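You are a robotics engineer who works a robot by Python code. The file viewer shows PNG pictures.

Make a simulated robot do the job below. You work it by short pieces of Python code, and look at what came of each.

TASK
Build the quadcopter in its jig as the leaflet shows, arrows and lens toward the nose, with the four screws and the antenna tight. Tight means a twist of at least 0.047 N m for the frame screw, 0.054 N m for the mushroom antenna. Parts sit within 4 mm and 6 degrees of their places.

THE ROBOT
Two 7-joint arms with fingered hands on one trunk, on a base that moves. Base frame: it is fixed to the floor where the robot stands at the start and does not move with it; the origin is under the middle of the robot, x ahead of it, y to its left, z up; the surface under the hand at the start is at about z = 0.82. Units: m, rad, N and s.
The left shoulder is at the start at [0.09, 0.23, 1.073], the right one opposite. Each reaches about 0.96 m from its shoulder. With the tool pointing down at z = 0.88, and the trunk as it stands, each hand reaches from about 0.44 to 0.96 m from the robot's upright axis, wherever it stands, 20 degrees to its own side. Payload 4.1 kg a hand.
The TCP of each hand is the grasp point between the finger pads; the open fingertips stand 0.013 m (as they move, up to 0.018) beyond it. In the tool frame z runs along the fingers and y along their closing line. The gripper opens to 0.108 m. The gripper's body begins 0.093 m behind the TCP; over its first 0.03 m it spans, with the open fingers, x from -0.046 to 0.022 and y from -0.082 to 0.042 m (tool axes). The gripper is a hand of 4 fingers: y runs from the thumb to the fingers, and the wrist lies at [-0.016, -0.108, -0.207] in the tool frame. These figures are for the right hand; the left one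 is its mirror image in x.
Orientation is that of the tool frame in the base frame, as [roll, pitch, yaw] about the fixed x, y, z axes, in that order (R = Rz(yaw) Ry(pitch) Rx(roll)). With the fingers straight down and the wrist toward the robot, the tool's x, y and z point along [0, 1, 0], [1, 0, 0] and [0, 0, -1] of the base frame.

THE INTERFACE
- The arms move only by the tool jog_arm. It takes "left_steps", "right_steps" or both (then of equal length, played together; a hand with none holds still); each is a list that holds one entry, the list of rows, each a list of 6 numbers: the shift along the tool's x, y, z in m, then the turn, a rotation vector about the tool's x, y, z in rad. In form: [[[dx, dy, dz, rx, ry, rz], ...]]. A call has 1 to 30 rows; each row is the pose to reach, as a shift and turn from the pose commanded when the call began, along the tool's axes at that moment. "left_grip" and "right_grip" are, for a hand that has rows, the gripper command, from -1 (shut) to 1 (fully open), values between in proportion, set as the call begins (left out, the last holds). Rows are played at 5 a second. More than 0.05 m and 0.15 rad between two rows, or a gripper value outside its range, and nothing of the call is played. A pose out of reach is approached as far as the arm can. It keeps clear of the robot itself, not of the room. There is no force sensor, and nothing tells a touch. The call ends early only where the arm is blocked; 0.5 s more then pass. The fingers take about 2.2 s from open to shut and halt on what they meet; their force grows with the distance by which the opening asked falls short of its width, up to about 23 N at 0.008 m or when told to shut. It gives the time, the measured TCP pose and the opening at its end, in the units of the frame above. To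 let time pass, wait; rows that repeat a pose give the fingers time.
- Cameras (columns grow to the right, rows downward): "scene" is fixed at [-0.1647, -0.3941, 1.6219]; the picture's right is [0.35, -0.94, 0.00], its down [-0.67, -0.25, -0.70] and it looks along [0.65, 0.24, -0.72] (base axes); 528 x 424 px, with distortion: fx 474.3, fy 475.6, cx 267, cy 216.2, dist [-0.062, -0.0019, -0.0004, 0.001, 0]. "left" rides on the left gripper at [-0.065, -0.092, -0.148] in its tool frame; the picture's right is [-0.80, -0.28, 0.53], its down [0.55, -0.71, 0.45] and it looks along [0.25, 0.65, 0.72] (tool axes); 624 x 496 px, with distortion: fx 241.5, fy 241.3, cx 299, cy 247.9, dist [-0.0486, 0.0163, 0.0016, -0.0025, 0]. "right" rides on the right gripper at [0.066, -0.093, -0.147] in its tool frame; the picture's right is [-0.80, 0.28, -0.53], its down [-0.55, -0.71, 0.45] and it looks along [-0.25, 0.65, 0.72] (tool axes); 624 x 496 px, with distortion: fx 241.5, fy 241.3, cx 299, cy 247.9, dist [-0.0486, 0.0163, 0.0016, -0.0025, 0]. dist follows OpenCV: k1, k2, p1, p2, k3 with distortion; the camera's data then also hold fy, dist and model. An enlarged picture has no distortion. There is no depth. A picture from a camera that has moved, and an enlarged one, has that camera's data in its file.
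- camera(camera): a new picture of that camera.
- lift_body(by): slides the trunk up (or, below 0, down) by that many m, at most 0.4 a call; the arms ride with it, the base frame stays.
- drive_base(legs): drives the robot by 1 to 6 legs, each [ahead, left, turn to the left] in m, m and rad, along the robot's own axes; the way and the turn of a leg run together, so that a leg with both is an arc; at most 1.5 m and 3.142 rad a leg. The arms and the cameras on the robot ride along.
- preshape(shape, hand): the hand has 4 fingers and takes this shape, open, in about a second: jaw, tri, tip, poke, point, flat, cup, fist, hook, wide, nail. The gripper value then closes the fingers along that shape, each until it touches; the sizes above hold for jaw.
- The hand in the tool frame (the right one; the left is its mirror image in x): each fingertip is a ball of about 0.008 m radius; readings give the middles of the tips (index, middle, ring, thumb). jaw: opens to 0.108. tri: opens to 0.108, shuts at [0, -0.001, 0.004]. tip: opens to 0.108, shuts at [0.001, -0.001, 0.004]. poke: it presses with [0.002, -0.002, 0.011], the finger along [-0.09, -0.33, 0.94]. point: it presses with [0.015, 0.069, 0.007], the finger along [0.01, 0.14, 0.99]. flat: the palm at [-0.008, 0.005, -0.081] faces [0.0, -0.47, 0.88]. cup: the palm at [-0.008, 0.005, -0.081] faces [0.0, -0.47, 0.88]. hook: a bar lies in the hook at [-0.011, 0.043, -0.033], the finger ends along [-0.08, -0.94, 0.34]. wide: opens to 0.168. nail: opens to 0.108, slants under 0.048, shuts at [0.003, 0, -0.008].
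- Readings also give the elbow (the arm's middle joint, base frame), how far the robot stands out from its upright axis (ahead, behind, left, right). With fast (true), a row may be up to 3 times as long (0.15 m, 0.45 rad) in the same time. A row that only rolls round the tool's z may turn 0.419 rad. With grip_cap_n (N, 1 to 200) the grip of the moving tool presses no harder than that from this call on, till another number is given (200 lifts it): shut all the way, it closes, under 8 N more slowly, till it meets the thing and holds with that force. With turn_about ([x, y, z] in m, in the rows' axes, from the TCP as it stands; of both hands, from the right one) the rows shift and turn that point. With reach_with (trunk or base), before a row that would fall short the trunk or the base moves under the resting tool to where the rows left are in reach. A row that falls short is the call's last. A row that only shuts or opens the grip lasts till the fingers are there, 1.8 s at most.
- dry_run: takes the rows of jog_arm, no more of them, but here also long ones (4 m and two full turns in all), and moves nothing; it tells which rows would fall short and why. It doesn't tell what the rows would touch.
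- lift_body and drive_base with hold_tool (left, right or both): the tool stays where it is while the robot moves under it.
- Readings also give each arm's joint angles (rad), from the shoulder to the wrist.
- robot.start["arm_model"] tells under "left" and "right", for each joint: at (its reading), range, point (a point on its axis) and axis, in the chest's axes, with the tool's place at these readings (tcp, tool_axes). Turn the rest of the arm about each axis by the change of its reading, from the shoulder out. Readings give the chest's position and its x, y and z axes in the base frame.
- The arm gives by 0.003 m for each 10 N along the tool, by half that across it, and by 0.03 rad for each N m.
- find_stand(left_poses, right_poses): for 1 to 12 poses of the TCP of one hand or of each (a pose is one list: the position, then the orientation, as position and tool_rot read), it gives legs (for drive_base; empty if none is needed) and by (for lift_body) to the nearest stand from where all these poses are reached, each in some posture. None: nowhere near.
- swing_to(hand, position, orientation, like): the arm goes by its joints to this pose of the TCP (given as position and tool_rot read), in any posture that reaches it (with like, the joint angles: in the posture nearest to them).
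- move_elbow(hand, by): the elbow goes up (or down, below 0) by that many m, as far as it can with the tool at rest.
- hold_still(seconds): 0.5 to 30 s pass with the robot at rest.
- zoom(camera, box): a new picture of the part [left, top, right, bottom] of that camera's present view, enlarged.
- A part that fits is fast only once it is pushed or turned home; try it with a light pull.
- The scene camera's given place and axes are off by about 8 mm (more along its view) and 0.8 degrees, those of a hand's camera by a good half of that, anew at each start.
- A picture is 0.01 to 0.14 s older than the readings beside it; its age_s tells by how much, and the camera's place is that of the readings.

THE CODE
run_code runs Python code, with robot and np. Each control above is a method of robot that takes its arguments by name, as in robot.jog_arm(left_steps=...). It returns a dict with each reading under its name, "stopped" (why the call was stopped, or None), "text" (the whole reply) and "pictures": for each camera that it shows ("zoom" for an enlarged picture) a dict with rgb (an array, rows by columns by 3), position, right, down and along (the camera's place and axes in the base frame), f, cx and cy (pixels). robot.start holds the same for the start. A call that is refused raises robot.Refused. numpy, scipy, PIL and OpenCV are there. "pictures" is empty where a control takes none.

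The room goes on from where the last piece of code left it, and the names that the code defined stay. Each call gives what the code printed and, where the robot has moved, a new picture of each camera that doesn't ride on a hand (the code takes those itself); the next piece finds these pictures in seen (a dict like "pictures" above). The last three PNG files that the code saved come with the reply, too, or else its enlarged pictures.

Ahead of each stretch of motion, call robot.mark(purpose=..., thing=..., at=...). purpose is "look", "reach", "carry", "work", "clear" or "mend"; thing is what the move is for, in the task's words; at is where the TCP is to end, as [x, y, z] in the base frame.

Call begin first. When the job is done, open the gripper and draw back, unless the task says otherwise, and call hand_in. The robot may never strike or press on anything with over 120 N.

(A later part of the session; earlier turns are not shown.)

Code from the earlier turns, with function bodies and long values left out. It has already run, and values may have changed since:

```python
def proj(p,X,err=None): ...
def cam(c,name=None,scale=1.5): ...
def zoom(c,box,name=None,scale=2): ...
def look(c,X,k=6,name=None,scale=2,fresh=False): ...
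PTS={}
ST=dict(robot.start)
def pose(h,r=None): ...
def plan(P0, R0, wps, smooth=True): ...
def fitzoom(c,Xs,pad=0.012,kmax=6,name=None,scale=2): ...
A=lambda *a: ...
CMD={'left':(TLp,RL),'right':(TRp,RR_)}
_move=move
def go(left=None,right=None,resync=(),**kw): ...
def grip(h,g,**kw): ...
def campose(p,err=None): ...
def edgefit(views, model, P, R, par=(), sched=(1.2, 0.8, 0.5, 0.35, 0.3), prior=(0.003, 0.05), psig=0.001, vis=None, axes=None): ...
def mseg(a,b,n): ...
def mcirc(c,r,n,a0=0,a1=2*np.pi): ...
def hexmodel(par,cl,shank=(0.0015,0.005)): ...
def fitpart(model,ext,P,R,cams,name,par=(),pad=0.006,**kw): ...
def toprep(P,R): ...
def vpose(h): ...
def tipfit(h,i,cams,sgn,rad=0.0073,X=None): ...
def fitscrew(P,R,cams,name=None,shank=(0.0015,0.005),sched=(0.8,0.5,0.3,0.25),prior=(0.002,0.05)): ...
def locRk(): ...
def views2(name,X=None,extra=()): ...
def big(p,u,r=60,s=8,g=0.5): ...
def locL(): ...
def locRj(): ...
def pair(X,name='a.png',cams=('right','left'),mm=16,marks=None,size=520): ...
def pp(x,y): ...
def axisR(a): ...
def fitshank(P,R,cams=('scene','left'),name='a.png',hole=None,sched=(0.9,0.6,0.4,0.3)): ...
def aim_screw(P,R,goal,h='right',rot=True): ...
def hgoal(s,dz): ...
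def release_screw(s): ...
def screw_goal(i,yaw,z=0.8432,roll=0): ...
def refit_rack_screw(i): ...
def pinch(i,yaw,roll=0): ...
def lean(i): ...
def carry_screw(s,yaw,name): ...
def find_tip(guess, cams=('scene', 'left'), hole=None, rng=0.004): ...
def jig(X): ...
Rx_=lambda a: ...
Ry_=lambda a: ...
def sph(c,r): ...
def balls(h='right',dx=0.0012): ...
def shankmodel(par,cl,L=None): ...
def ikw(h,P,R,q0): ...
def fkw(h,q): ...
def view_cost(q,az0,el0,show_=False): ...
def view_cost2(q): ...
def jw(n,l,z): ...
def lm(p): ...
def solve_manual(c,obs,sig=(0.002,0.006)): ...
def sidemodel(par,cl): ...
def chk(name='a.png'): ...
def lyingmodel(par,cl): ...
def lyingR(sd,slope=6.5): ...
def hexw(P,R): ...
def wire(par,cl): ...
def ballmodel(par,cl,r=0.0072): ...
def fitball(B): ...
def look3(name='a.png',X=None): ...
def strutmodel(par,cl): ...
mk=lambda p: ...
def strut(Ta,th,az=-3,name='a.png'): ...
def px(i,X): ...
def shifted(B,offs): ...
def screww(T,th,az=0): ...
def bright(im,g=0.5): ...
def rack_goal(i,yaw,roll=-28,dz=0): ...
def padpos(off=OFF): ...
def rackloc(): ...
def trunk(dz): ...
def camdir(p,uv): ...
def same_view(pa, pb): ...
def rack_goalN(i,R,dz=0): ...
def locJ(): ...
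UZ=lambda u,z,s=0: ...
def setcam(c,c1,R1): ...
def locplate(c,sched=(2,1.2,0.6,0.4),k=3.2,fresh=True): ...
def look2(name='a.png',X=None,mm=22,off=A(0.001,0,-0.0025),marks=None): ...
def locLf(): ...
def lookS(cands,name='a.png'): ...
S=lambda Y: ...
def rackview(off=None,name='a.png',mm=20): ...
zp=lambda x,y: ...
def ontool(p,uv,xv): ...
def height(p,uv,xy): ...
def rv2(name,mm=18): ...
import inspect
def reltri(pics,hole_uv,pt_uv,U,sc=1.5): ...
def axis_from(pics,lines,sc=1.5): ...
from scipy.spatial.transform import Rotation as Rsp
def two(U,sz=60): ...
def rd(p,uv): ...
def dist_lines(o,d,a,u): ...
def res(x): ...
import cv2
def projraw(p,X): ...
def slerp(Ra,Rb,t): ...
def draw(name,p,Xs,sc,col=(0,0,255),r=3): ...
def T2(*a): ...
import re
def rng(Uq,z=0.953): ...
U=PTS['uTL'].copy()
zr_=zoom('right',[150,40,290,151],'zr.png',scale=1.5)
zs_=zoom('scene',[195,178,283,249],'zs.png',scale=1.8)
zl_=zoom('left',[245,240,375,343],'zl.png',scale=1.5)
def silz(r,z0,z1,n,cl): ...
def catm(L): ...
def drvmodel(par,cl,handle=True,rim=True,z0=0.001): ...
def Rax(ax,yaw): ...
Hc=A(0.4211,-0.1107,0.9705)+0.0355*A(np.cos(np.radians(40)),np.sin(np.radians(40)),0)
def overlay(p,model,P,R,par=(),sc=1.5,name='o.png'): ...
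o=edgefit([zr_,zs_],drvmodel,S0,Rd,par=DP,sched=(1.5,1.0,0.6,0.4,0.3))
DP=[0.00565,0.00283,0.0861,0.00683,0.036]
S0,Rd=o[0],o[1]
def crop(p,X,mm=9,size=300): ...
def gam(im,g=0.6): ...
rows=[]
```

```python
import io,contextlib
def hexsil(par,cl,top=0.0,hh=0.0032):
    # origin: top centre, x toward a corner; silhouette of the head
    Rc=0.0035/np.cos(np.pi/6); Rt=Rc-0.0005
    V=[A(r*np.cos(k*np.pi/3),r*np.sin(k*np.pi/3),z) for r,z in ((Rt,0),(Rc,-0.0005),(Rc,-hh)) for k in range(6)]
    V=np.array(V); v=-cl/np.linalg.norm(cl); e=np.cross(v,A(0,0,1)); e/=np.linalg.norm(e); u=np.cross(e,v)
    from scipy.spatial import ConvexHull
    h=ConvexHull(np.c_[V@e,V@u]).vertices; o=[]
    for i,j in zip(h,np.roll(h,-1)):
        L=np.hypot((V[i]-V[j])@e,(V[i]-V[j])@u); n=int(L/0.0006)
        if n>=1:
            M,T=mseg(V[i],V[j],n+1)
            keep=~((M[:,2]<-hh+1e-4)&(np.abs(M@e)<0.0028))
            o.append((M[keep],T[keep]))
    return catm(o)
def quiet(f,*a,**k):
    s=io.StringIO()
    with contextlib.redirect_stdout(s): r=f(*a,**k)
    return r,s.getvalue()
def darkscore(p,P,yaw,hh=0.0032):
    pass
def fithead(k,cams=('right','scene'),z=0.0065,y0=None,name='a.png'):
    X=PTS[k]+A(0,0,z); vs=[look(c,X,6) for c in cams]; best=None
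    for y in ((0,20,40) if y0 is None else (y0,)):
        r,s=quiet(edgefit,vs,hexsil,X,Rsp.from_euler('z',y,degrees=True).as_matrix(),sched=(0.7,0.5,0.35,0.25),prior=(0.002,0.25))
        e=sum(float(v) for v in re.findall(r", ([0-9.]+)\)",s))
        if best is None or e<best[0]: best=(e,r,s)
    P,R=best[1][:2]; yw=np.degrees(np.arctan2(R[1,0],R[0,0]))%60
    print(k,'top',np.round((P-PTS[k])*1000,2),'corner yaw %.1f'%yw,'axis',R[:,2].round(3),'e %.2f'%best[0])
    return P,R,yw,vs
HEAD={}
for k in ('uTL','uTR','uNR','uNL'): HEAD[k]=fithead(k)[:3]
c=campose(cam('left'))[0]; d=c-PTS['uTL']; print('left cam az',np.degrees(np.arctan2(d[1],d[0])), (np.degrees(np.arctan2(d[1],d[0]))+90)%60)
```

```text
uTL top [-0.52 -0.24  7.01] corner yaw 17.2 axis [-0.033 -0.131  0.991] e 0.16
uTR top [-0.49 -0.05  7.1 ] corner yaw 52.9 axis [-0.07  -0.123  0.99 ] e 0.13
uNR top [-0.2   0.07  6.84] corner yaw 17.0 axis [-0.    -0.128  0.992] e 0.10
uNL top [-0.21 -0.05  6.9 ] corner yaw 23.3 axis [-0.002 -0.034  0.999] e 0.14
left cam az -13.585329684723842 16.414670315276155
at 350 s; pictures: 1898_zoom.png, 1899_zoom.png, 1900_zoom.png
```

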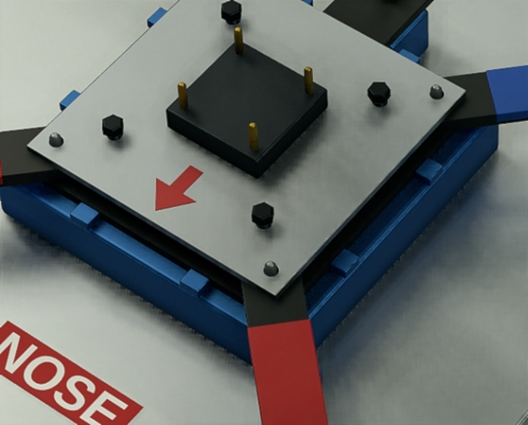

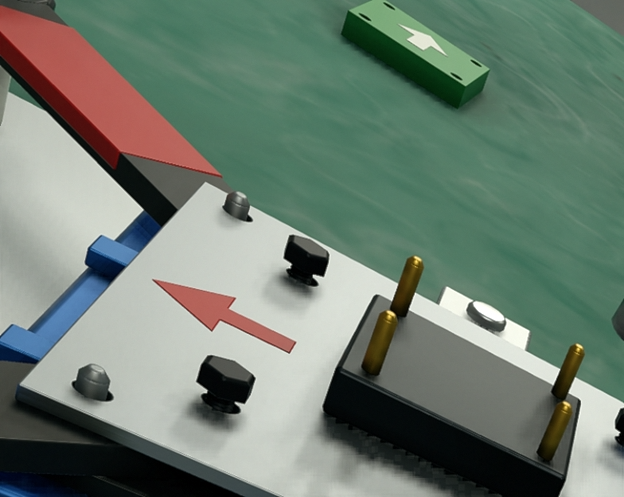

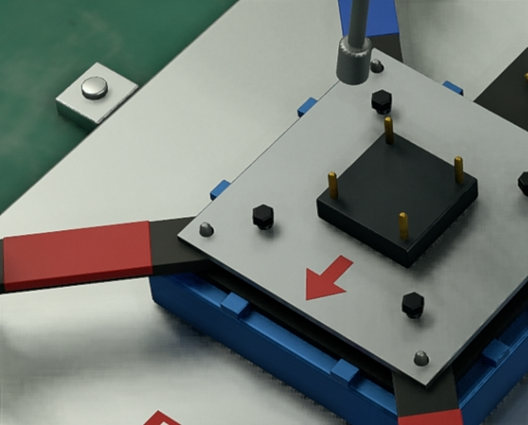

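```python
DRV={}
def setin(S,Rd):
    P,R=CMD['left']; DRV['p']=R.T@(S-P); DRV['R']=R.T@Rd; DRV['S']=S.copy(); DRV['Rd']=Rd.copy()
def drv_now():
    P,R=CMD['left']; return P+R@DRV['p'],R@DRV['R']
def hand_for(S,yaw,ax=(0,0,1)):
    R=Rax(ax,yaw)@DRV['R'].T; return S-R@DRV['p'],R
def fitdrv(name='a.png',rim=True,z0=0.001,ref=None,cams=('right','scene'),sched=(1.5,1.0,0.6,0.4,0.3),S=None,Rd=None):
    if S is None: S,Rd=drv_now()
    if 'right' in cams:
        cam('right'); quiet(locplate,'right')
    ext=[S,S+Rd[:,2]*0.0861+Rd[:,0]*0.036,S+Rd[:,2]*0.0861-Rd[:,0]*0.036]
    vs=[fitzoom(c,np.array(ext),pad=0.010) for c in cams]
    m=lambda par,cl: drvmodel((),cl,rim=rim,z0=z0)
    (P,R,*_),s=quiet(edgefit,vs,m,S,Rd,sched=sched,prior=(0.004,0.1))
    yw=np.degrees(np.arctan2(R[1,0],R[0,0]))
    Pm,Rm=pose('left'); Hh=Rm.T@(P+R[:,2]*0.0861-Pm); Rr=Rm.T@R
    print(s[:48].strip(),'| mouth-hole',np.round((P-(U if ref is None else ref))*1000,2),'tilt',np.round(np.degrees(R[:2,2]),1),'handle yaw %.1f'%yw,'| in hand: H',np.round(Hh*1000,1),'ax',np.round(np.degrees(Rr[:2,2]),1),'twist %.1f'%np.degrees(np.arctan2(Rr[1,0],-Rr[0,0])))
    if name:
        X=P+A(0,0,0.002); r=[]
        for c in ('right','scene','left'):
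            if c=='left': cam(c)
            r.append(gam(crop(look(c,X,6),X,13,346),0.7))
        top=np.hstack([cv2.resize(overlay(v,m,P,R,sc=1,name=None),(519,413)) for v in vs[:2]])
        cv2.imwrite(name,np.vstack([top,np.hstack(r)]))
    return P,R,yw
setin(S0,Rd)
HT=PTS['uTL']+A(-0.0003,0,0.0068)
Pn,Rn=hand_for(HT+A(0,0,0.002),47)
robot.mark(purpose='work',thing='tail-left screw',at=[float(v) for v in Pn])
go(left=[(Pn,Rn,0.008,0.08)])
S0,Rd,yw=fitdrv()
```

```text
err mm [0.5837 0.3575 1.7558] mrad [2.2 1.9 4.9] | left t 351.9 [ 0.4456 -0.0835  0.9607] yaw 135.44 z [ 0.0757 -0.1114 -0.9909] w 0.0092 q [ 1.74  0.66 -1.89  1.26 -0.93  1.63  0.31] el [0.3899, 0.1512, 1.2953]
fit: [('right', 77, 0.06), ('scene', 81, 0.19)] | mouth-hole [-1.9  -0.48  8.3 ] tilt [ 1.2 -0.7] handle yaw 45.1 | in hand: H [ 2.2 -3.   2. ] ax [ 1.1 -8.9] twist -0.3
at 352 s; pictures: scene, a.png
```

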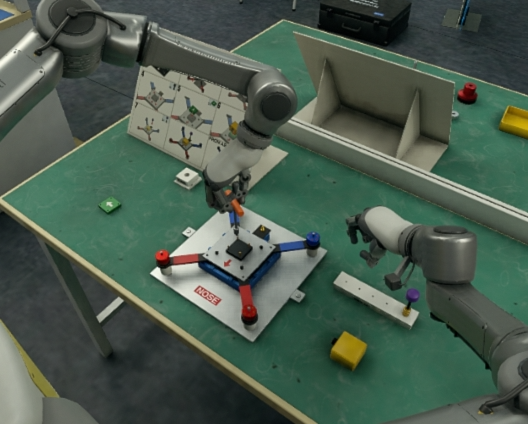

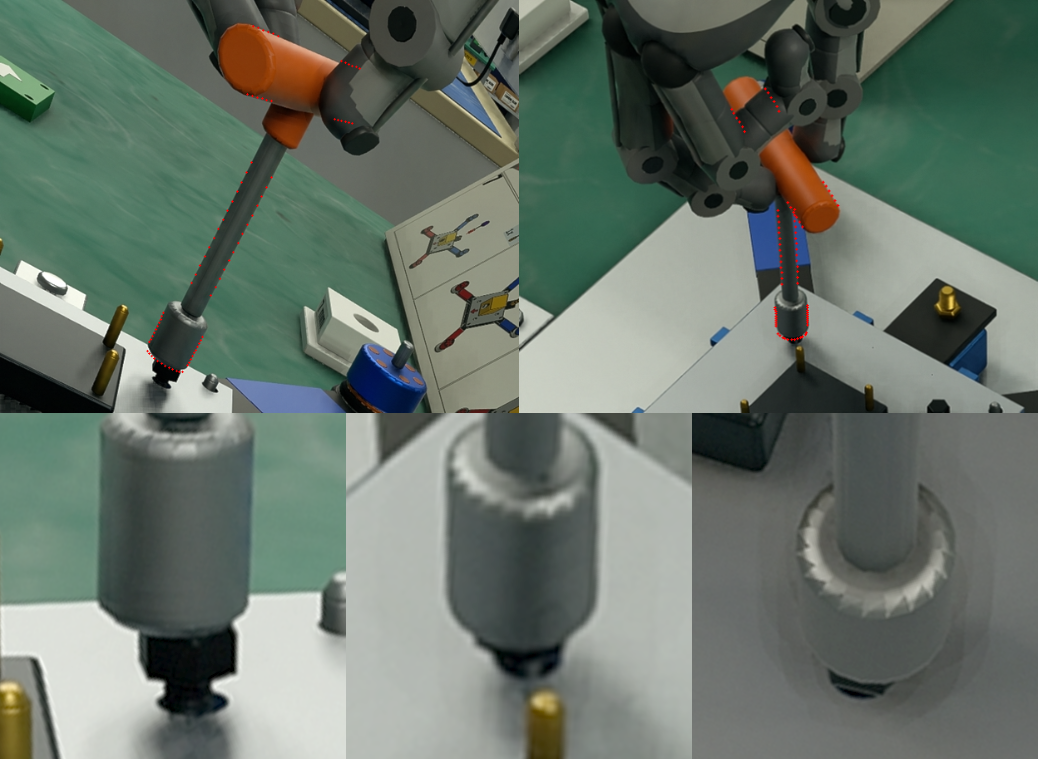

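```python
zl2=zoom('left',[245,240,375,343],'zl.png',scale=1.5)
a=zl_['rgb'].astype(float).mean(2); b=zl2['rgb'].astype(float).mean(2)
im=np.dstack([a,b,b]); im=gam(np.clip(im*1.5,0,255).astype(np.uint8),0.8)
cv2.imwrite('a.png',cv2.resize(im[:,:,::-1],None,fx=1.5,fy=1.5,interpolation=cv2.INTER_CUBIC))
print(ST['left_fingertips'],ST['left_width'])
```

```text
[[-0.0091, 0.0118, 0.0043], [0.0085, 0.0114, 0.0029], [0.0267, -0.007, -0.0663], [-0.0003, -0.0153, 0.0031]] 0.0092
at 352 s; pictures: zl.png, a.png
```

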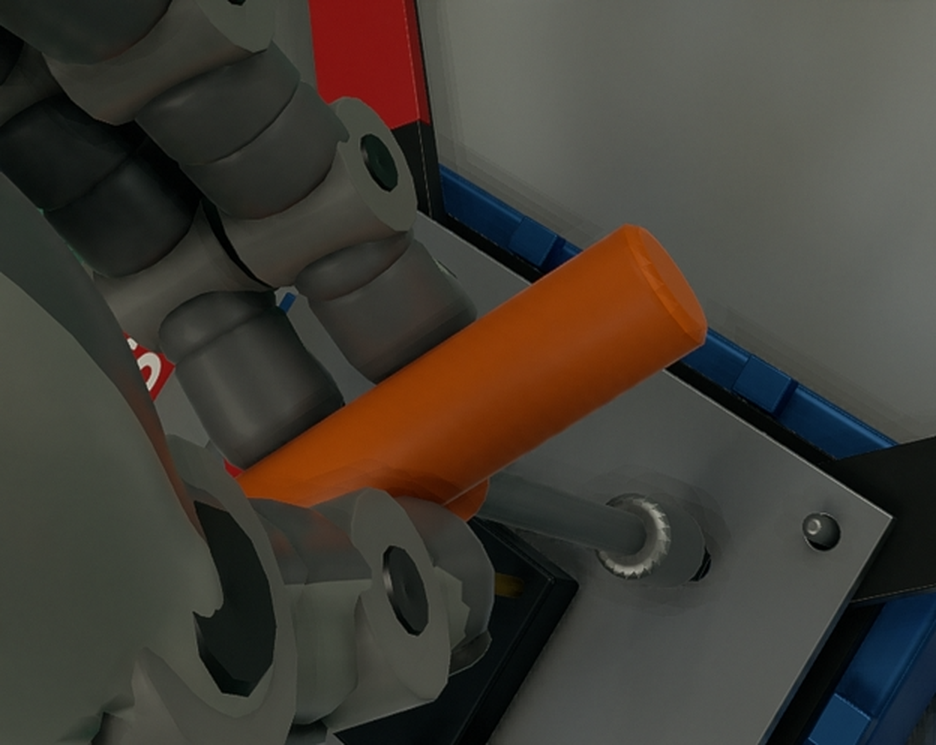

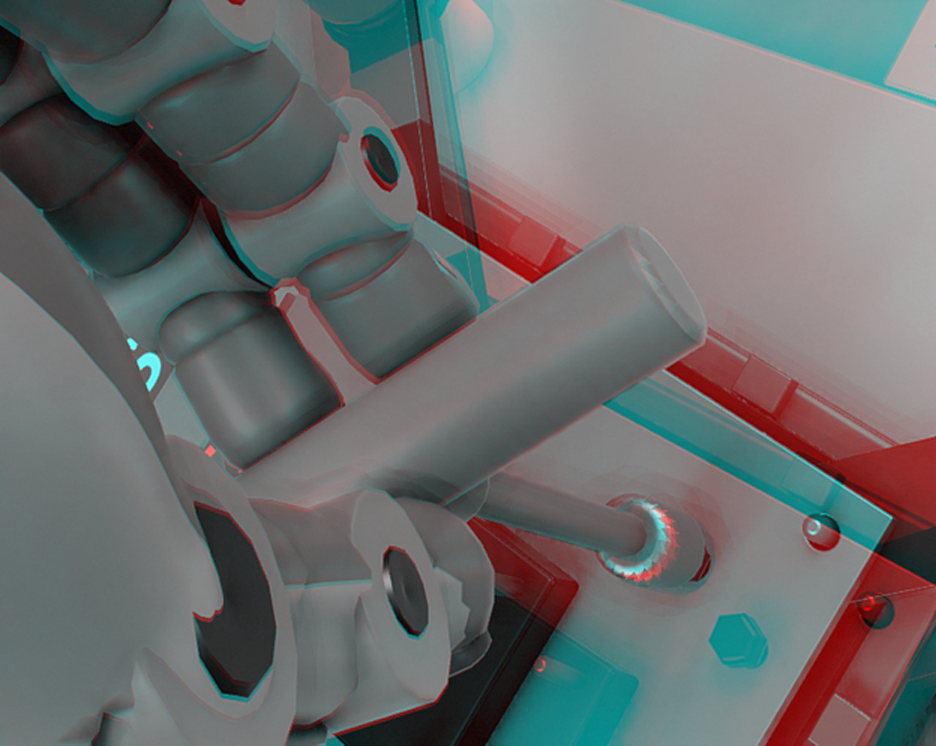

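```python
setin(S0,Rd)
P1,R1=hand_for(HT+A(0,0,0.0008),47); P2,R2=hand_for(HT+A(0,0,-0.0017),47)
go(left=[(P1,R1,0.003,0.05),(P2,R2,0.0013,0.05)])
S1,Rd1,yw=fitdrv()
print(ST['left_fingertips'],ST['left_width'])
```

```text
err mm [1.4612 0.7107 2.0029] mrad [ 0.6 -2.2  4.5] | left t 353.1 [ 0.4462 -0.0817  0.9577] yaw 137.24 z [ 0.1043 -0.1212 -0.9871] w 0.0084 q [ 1.74  0.68 -1.89  1.28 -0.94  1.59  0.35] el [0.3884, 0.1595, 1.2929]
fit: [('right', 49, 0.19), ('scene', 51, 0.36)] | mouth-hole [-2.19 -2.55  5.86] tilt [-0.2 -0.1] handle yaw 47.2 | in hand: H [ 6.5 -2.8  1.6] ax [ 1.2 -9. ] twist -0.1
[[-0.0098, 0.0105, 0.0042], [0.0087, 0.0124, 0.0051], [0.0276, -0.0073, -0.0611], [0.0003, -0.0161, 0.0042]] 0.0084
at 353 s; pictures: scene, a.png
```

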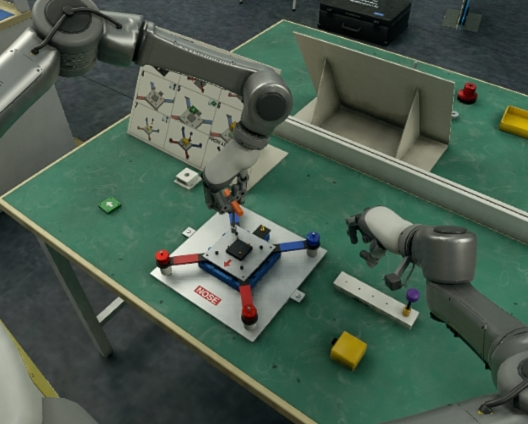

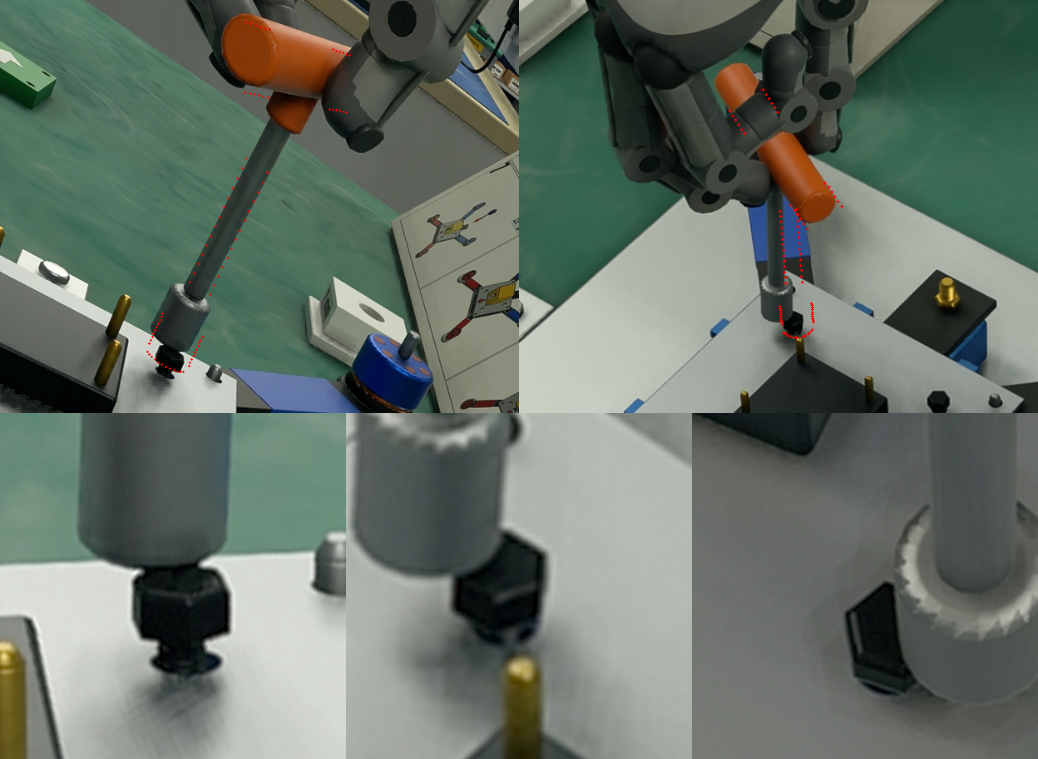

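```python
S1,Rd1,yw=fitdrv(S=U+A(-0.001,0.0055,0.007),Rd=Rax((0.0,-0.03,1),47),sched=(2.5,1.5,1.0,0.6,0.4,0.3))
zl3=zoom('left',[245,240,375,343],'zl.png',scale=1.5)
```

```text
fit: [('right', 74, 0.08), ('scene', 84, 0.13)] | mouth-hole [-0.33  6.32  8.21] tilt [ 1.  -2.7] handle yaw 47.5 | in hand: H [ 0.5 -2.5 -0.9] ax [  2.4 -11.6] twist 0.0
at 353 s; pictures: a.png, zl.png
```

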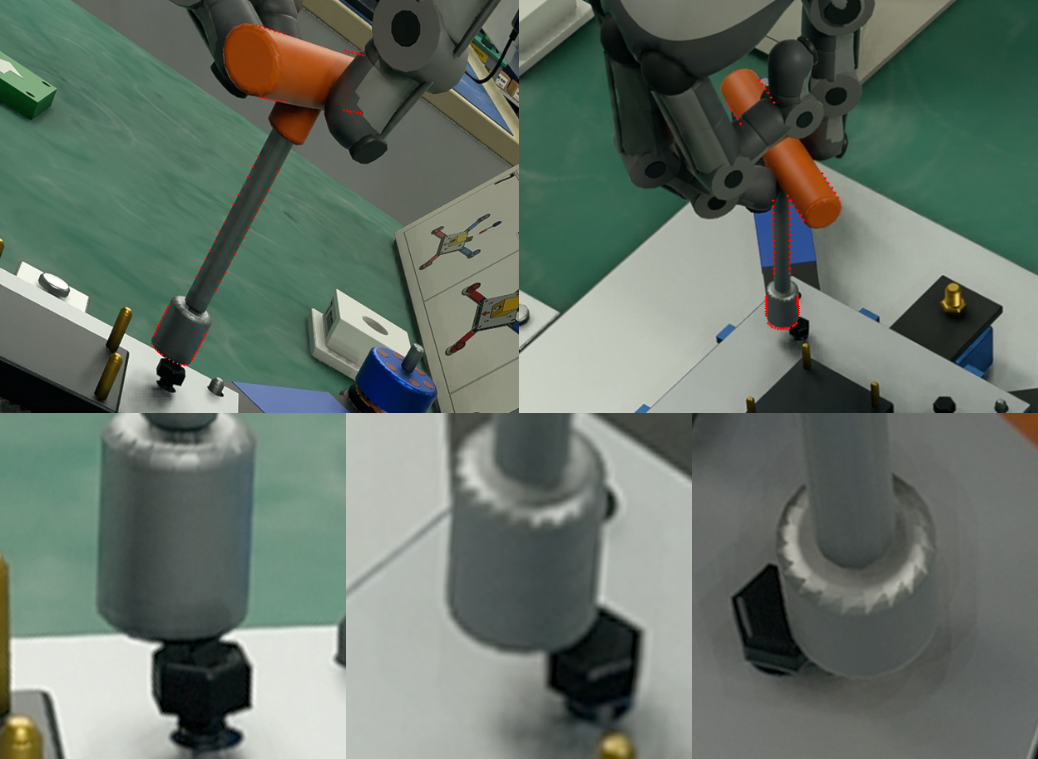

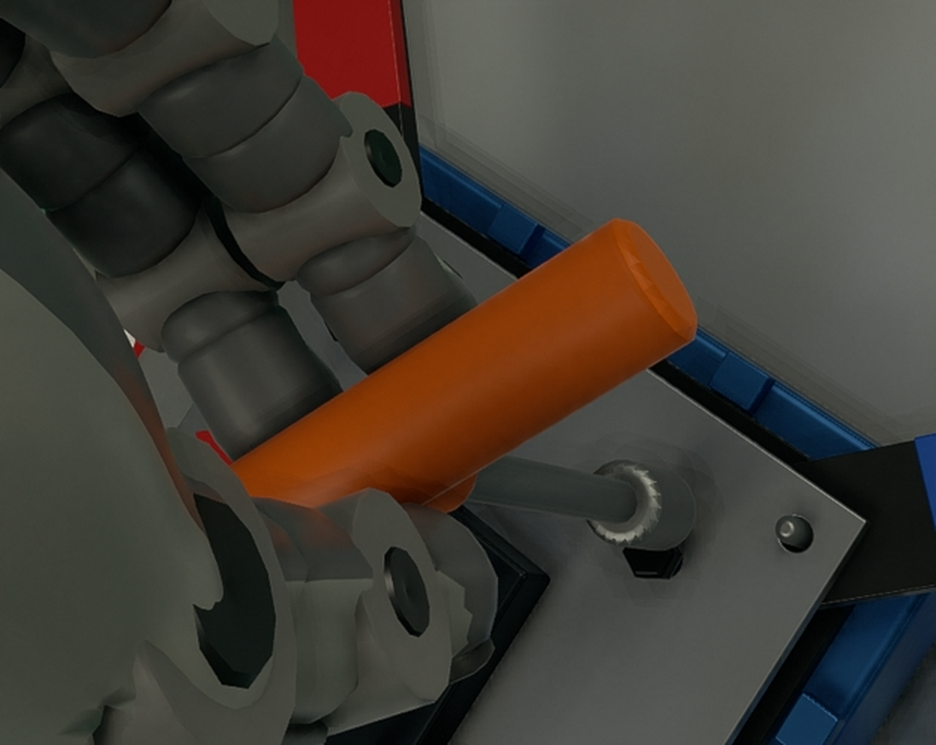

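```python
P,R=CMD['left']
robot.mark(purpose='mend',thing='7 mm nut driver',at=[float(v) for v in P])
grip('left',-1)
grip('left',-1)
zl3=zoom('left',[245,240,375,343],'zl.png',scale=1.5)
cam('right'); zr_=zoom('right',[150,45,290,156],'zr.png',scale=1.5)
zs_=zoom('scene',[195,178,283,249],'zs.png',scale=1.8)
```

```text
left t 354.0 [ 0.4463 -0.0817  0.9573] yaw 137.24 z [ 0.1043 -0.1212 -0.9871] w 0.0081 q [ 1.74  0.68 -1.89  1.28 -0.94  1.59  0.35] el [0.3884, 0.1595, 1.2929]
[[-0.0087, 0.0106, 0.004], [0.0092, 0.0094, 0.0035], [0.0269, -0.0077, -0.0674], [-0.0002, -0.012, 0.0021]]
left t 354.7 [ 0.4463 -0.0817  0.9574] yaw 137.24 z [ 0.1043 -0.1212 -0.9871] w 0.008 q [ 1.74  0.68 -1.89  1.28 -0.94  1.59  0.35] el [0.3884, 0.1595, 1.2929]
[[-0.0087, 0.0106, 0.004], [0.0092, 0.0094, 0.0035], [0.0267, -0.0052, -0.0707], [-0.0002, -0.012, 0.0021]]
at 355 s; pictures: scene, zl.png, zr.png, zs.png
```

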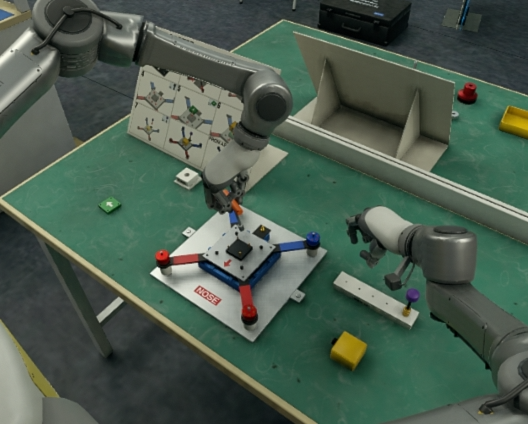

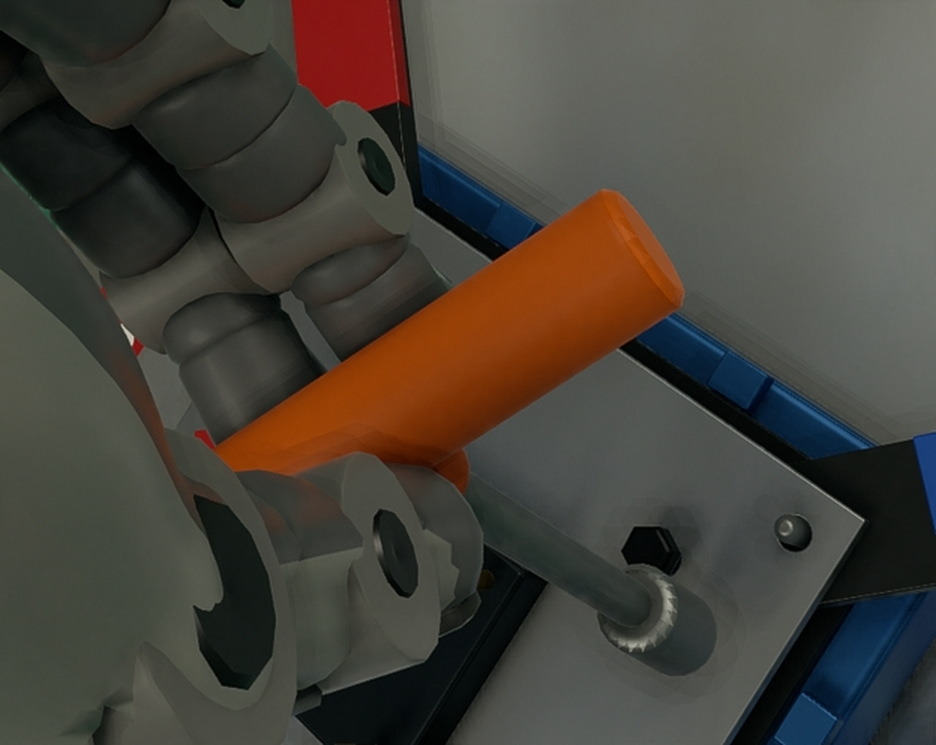

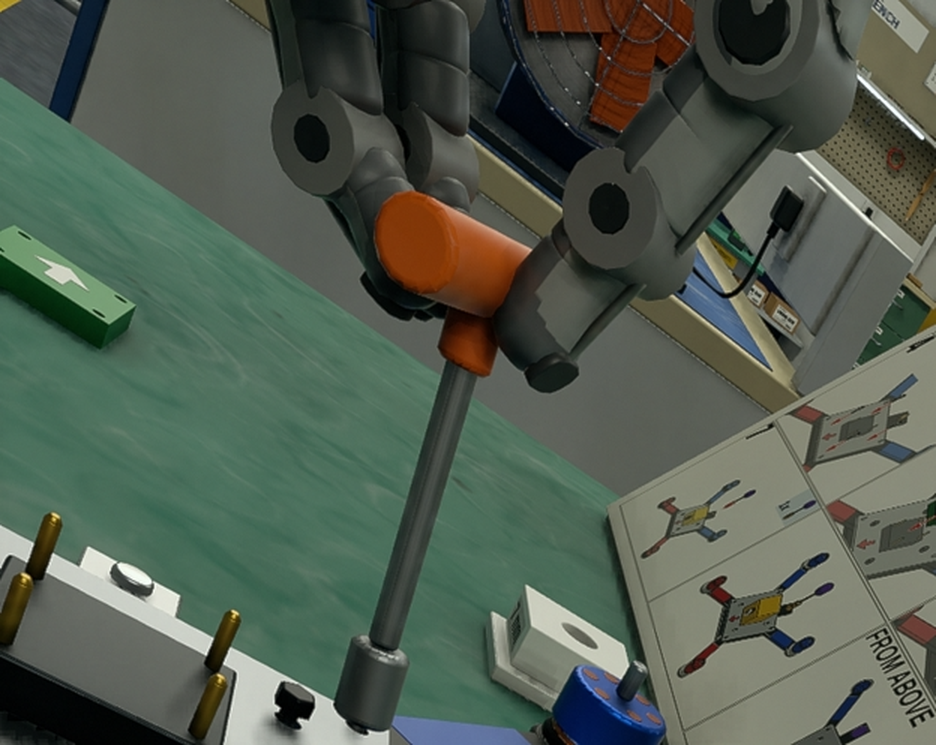

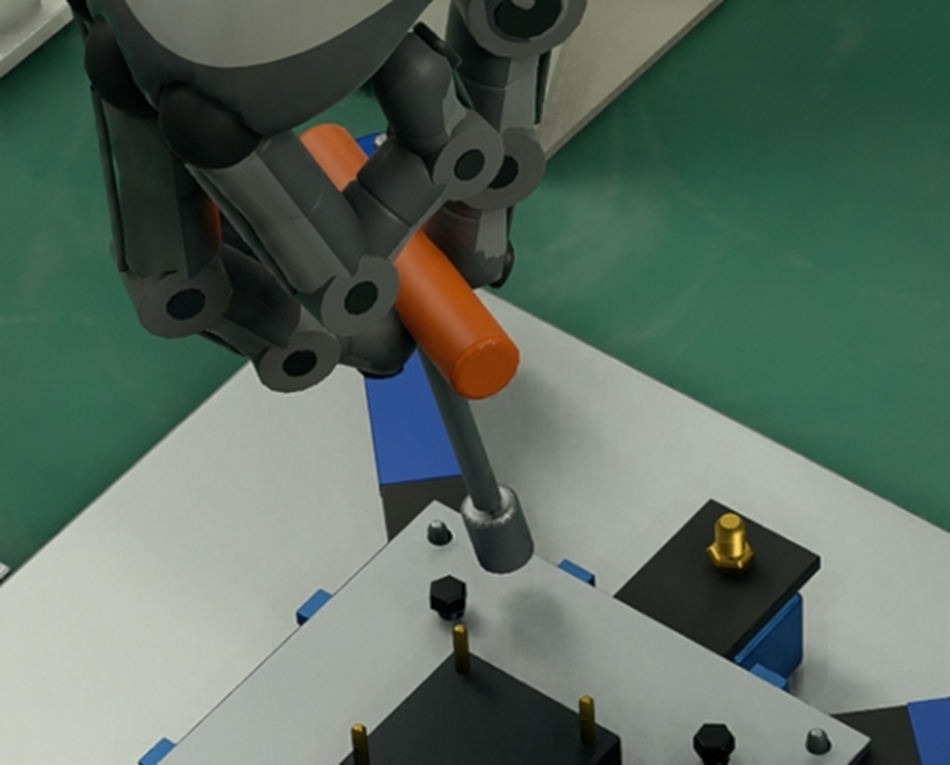

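```python
Sg=T2((zr_,(363,712),1.5),(zs_,(505,552),1.8))[0]; Eg=T2((zr_,(412,242),1.5),(zs_,(487,367),1.8))[0]
Hg=Eg+0.0355*A(np.cos(np.radians(47)),np.sin(np.radians(47)),0)
S1,Rd1,yw=fitdrv(S=Sg,Rd=Rax(Hg-Sg,47))
```

```text
fit: [('right', 74, 0.04), ('scene', 76, 0.04)] | mouth-hole [ 8.79 -8.87 12.11] tilt [-5.9  9. ] handle yaw 49.0 | in hand: H [-0.3 -0.3 -4. ] ax [-1.5  1.4] twist 2.3
at 355 s; pictures: a.png
```

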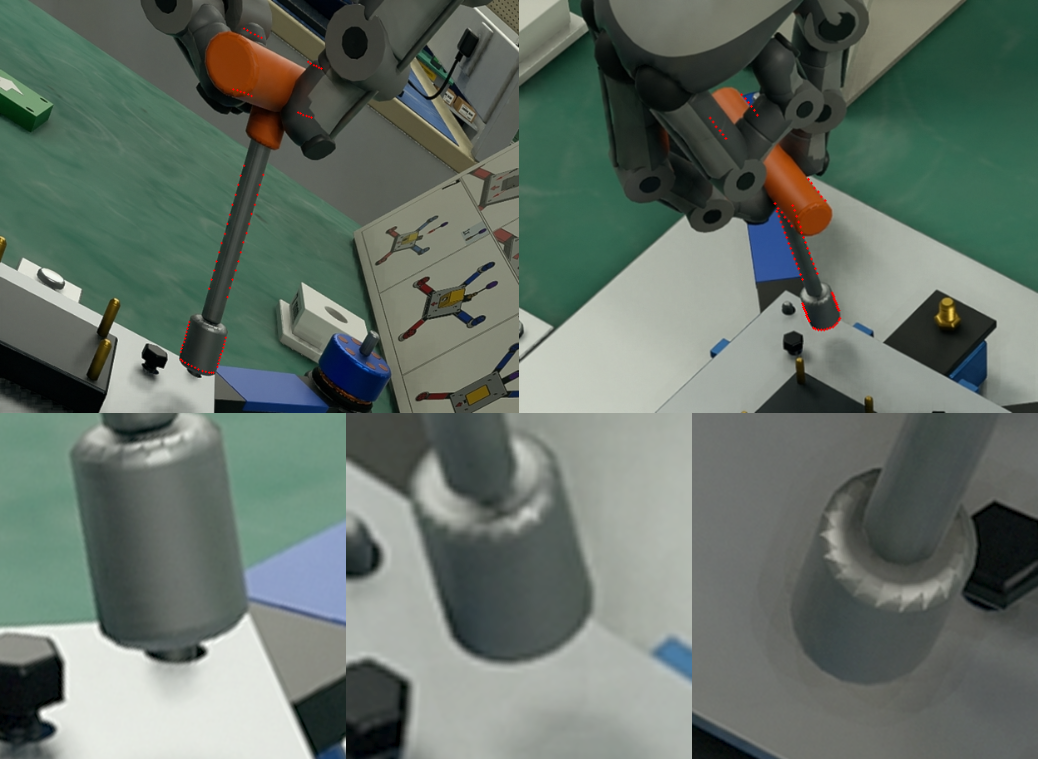

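```python
setin(S1,Rd1)
Pn,Rn=hand_for(HT+A(0,0,0.0025),47)
robot.mark(purpose='work',thing='tail-left screw',at=[float(v) for v in Pn])
go(left=[(Pn,Rn,0.008,0.05)])
S0,Rd,yw=fitdrv(sched=(2.5,1.5,1.0,0.6,0.4,0.3))
print(ST['left_fingertips'],ST['left_width'])
```

```text
err mm [-0.0589  0.9884  0.2056] mrad [-1.  -2.2  8.2] | left t 356.4 [ 0.4439 -0.0851  0.9547] yaw 134.99 z [ 0.001   0.0344 -0.9994] w 0.0076 q [ 1.72  0.54 -1.94  1.09 -0.9   1.8   0.27] el [0.3871, 0.1124, 1.2728]
fit: [('right', 74, 0.05), ('scene', 78, 0.15)] | mouth-hole [-1.13  1.06  7.68] tilt [-0.6 -0.4] handle yaw 48.1 | in hand: H [-0.3 -0.5 -3.8] ax [-0.8  1.5] twist 3.1
[[-0.0087, 0.0106, 0.004], [0.0082, 0.01, 0.0039], [0.0271, -0.0041, -0.0705], [-0.0002, -0.012, 0.0021]] 0.0076
at 356 s; pictures: scene, a.png
```

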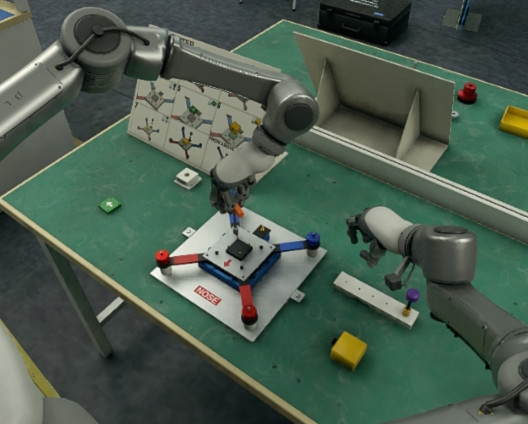

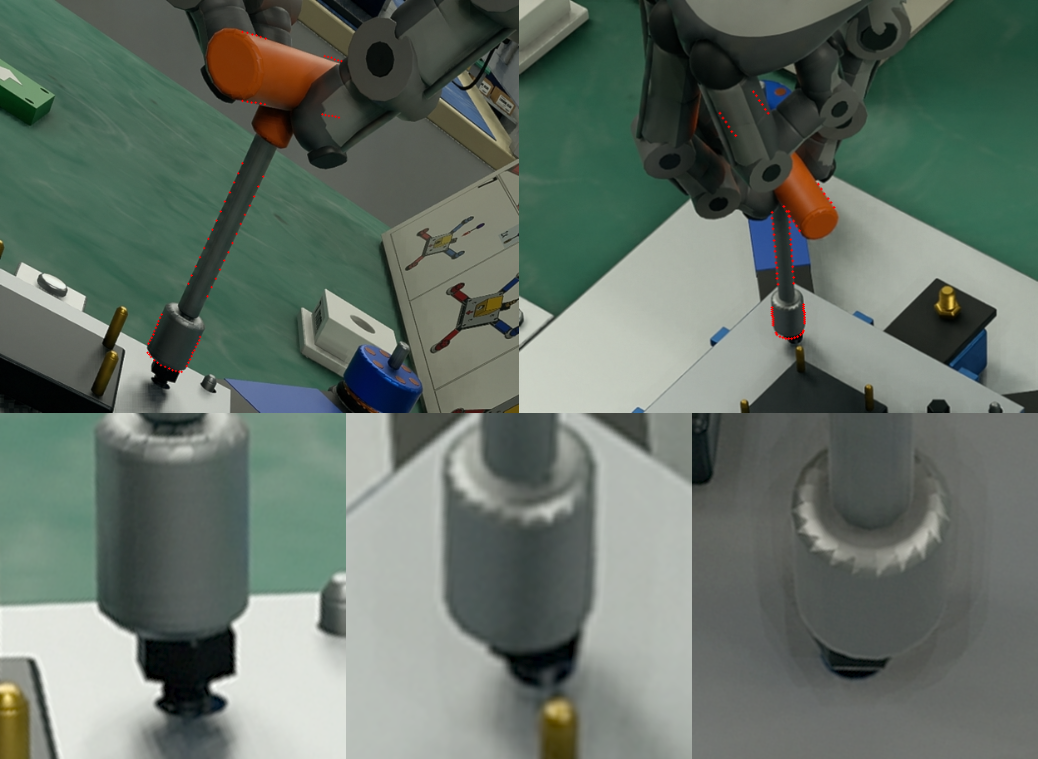

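```python
setin(S0,Rd)
P,R=CMD['left'][0].copy(),CMD['left'][1].copy()
d=HT-S0; d[2]=0
go(left=[(P+d,R,0.002),(P+d+A(0,0,-0.0022),R,0.0011)])
S1,Rd1,yw=fitdrv(sched=(2.5,1.5,1.0,0.6,0.4,0.3))
print(ST['left_fingertips'],ST['left_width'])
```

```text
err mm [ 0.4113 -0.6521  0.8056] mrad [ 1.8 -0.8 -0.7] | left t 357.9 [ 0.4452 -0.0878  0.9531] yaw 134.48 z [-0.0001  0.0372 -0.9993] w 0.007 q [ 1.72  0.53 -1.94  1.08 -0.9   1.8   0.26] el [0.3859, 0.1113, 1.2728]
fit: [('right', 72, 0.06), ('scene', 79, 0.18)] | mouth-hole [-0.57 -0.16  5.65] tilt [ 0.4 -0.6] handle yaw 46.1 | in hand: H [-1.6 -0.2 -3.4] ax [-1.3  0.8] twist 1.6
[[-0.01, 0.0111, 0.0041], [0.0082, 0.01, 0.0039], [0.0271, -0.0041, -0.0705], [-0.0008, -0.0121, 0.003]] 0.007
at 358 s; pictures: scene, a.png
```

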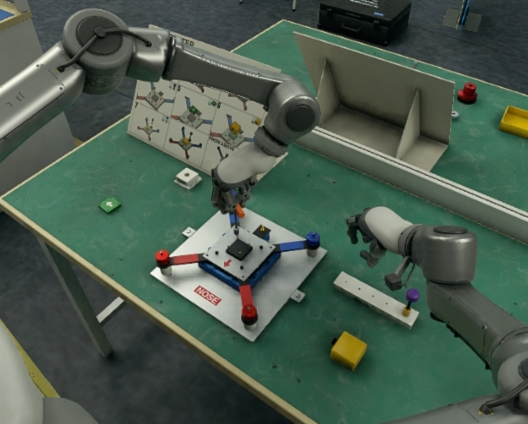

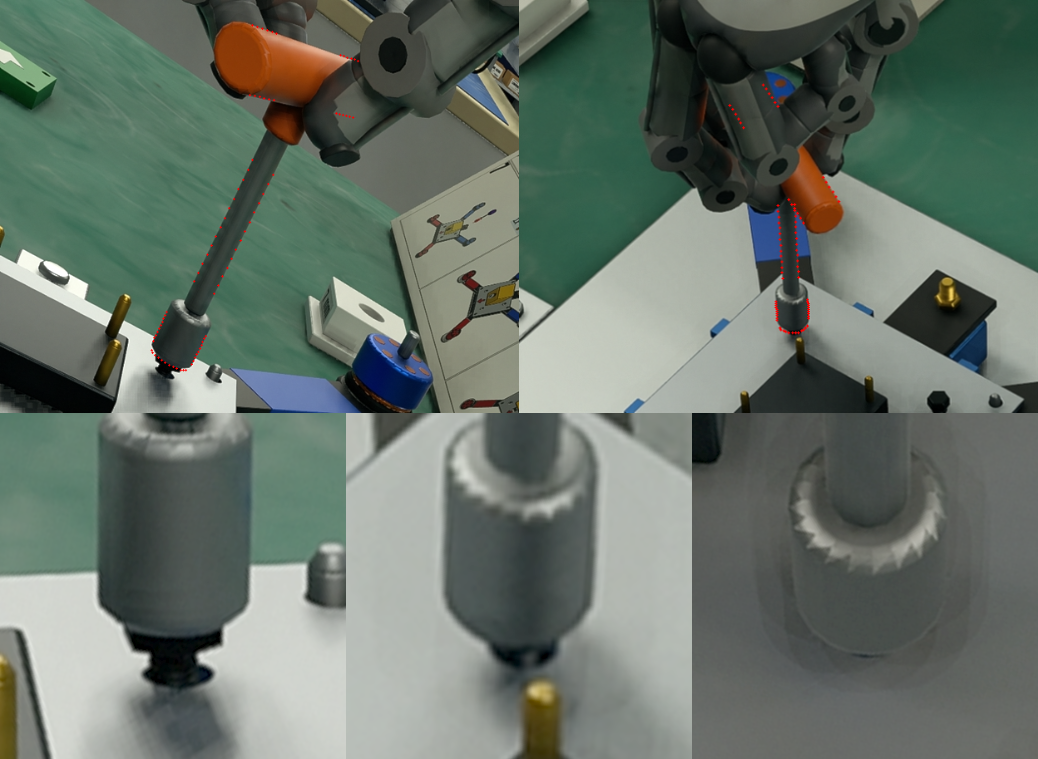

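```python
P,R=CMD['left'][0].copy(),CMD['left'][1].copy()
go(left=[(P+A(0.0002,0,-0.0026),R,0.0013)])
S1,Rd1,yw=fitdrv(sched=(2.5,1.5,1.0,0.6,0.4,0.3))
print(ST['left_fingertips'],ST['left_width'])
```

```text
err mm [ 1.2113 -0.3521  1.3056] mrad [ 1.8 -0.8 -0.7] | left t 359.4 [ 0.4462 -0.0875  0.951 ] yaw 134.48 z [-0.0001  0.0372 -0.9993] w 0.0068 q [ 1.73  0.53 -1.96  1.08 -0.89  1.79  0.25] el [0.387, 0.1058, 1.2734]
fit: [('right', 75, 0.07), ('scene', 80, 0.13)] | mouth-hole [-0.6  -0.12  3.37] tilt [ 1.1 -0.5] handle yaw 44.8 | in hand: H [-1.5 -0.3 -3.2] ax [-1.9  0.4] twist 0.3
[[-0.0107, 0.0105, 0.0034], [0.0082, 0.01, 0.0039], [0.0271, -0.0041, -0.0705], [-0.0008, -0.0121, 0.003]] 0.0068
at 359 s; pictures: scene, a.png
```

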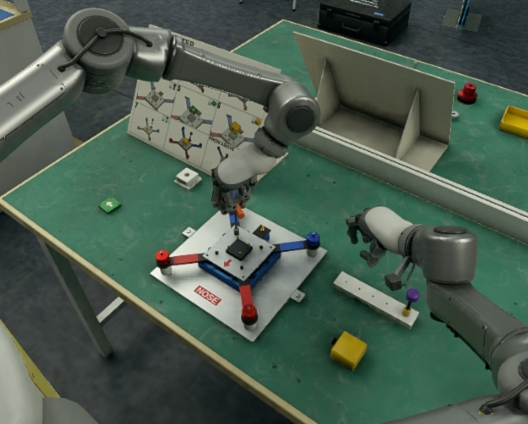

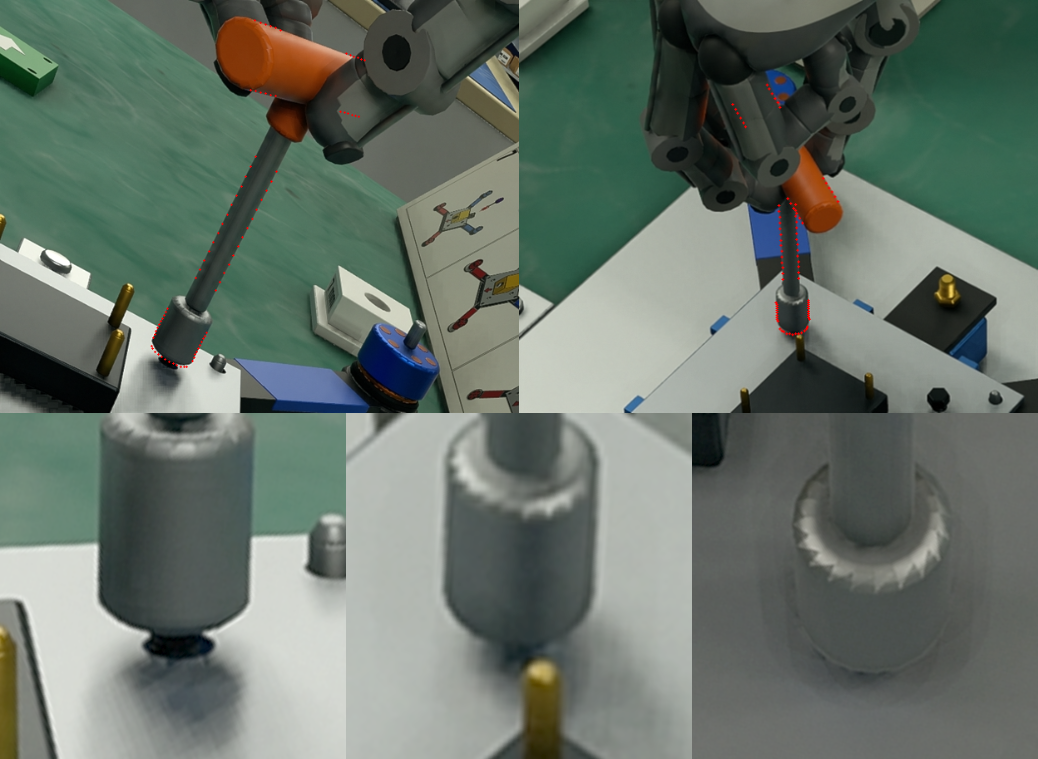

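```python
setin(S1,Rd1)
def rows_for(h,poses):
    P0,R0=CMD[h]; out=[]
    for P,R in poses:
        out.append([float(v) for v in np.r_[R0.T@(P-P0),Rsp.from_matrix(R0.T@R).as_rotvec()]])
    return out
def arc(S_from,S_to,y0,y1,step=7.6):
    n=int(np.ceil(abs(y1-y0)/step))
    return [hand_for(S_from+(S_to-S_from)*i/n,y0+(y1-y0)*i/n) for i in range(1,n+1)]
Sx=A(U[0]-0.0003,U[1]-0.0001,S1[2])
ps=arc(Sx,Sx+A(0,0,-0.0004),yw,yw-174,step=7.3)
print(len(ps))
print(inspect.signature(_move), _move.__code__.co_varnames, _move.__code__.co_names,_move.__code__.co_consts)
go(left=[(p,r,0.05,0.149) for p,r in ps],test=True)
```

```text
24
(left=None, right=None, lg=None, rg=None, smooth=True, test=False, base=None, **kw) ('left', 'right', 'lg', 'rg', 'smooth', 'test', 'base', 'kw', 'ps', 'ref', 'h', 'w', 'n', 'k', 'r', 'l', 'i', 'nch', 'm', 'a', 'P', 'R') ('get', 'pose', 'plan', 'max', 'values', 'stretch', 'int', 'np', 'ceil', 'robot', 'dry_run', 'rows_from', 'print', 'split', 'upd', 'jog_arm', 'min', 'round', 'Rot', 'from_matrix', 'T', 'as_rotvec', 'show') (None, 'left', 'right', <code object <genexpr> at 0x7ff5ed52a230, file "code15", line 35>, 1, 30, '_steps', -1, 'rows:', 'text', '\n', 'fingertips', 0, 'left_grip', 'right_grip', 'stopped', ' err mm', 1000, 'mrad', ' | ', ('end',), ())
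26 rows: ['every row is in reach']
at 359 s; pictures: scene
```

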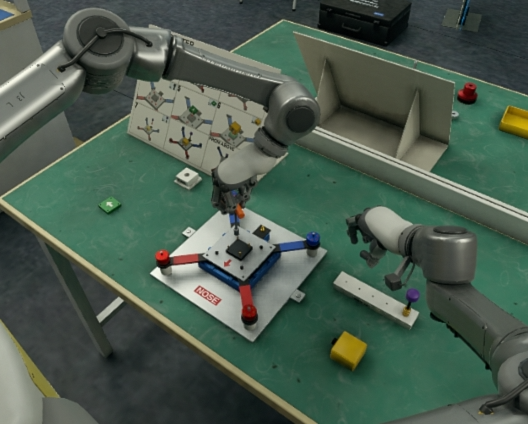

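```python
Y0=yw
ps=arc(Sx,Sx+A(0,0,-0.0004),Y0,Y0-179,step=7.5)
go(left=[(p,r,0.05,0.149) for p,r in ps])
S1,Rd1,yw=fitdrv(sched=(2.5,1.5,1.0,0.6,0.4,0.3))
print(ST['left_fingertips'],ST['left_width'])
```

```text
err mm [2.0992 1.1764 2.9283] mrad [ 3.8 -6.1  7.7] | left t 365.1 [ 0.4506 -0.0843  0.9522] yaw -44.04 z [-0.0112 -0.0225 -0.9997] w 0.002 q [ 1.97  0.95 -2.12  1.91 -2.    0.5  -1.87] el [0.3564, 0.2492, 1.3869]
fit: [('right', 24, 0.13), ('scene', 24, 0.22)] | mouth-hole [2.37 2.07 2.7 ] tilt [-2.5 -2.7] handle yaw -135.4 | in hand: H [-6.4 -1.5 -1. ] ax [-5.   0.6] twist -1.4
[[-0.0112, 0.0063, 0.0038], [0.0101, -0.0007, 0.0004], [0.0271, -0.0041, -0.0705], [-0.0032, 0.0017, -0.0019]] 0.002
at 365 s; pictures: scene, a.png
```

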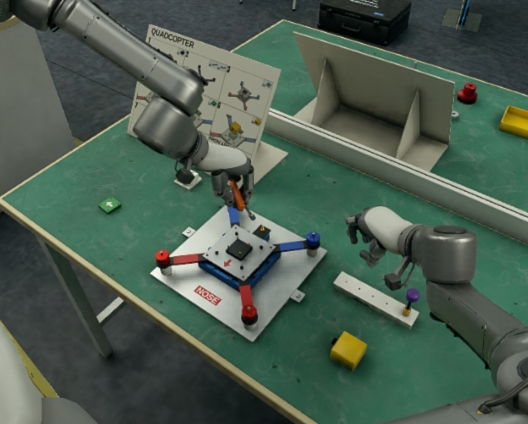

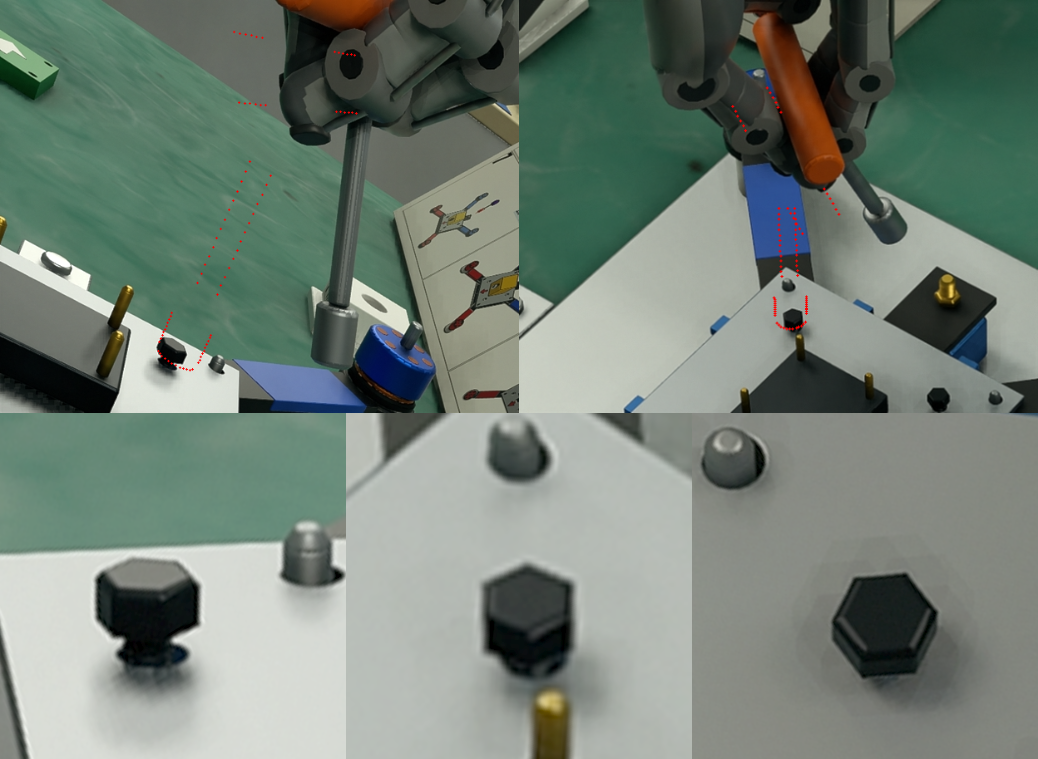

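```python
r=fithead('uTL',z=0.006)
zl3=zoom('left',[205,200,395,351],'zl.png',scale=1.5)
cam('right'); zr_=zoom('right',[140,10,320,153],'zr.png',scale=1.5)
zs_=zoom('scene',[195,165,283,236],'zs.png',scale=1.8)
```

```text
uTL top [-0.51 -0.31  6.61] corner yaw 26.4 axis [-0.025 -0.142  0.99 ] e 0.16
at 365 s; pictures: zl.png, zr.png, zs.png
```

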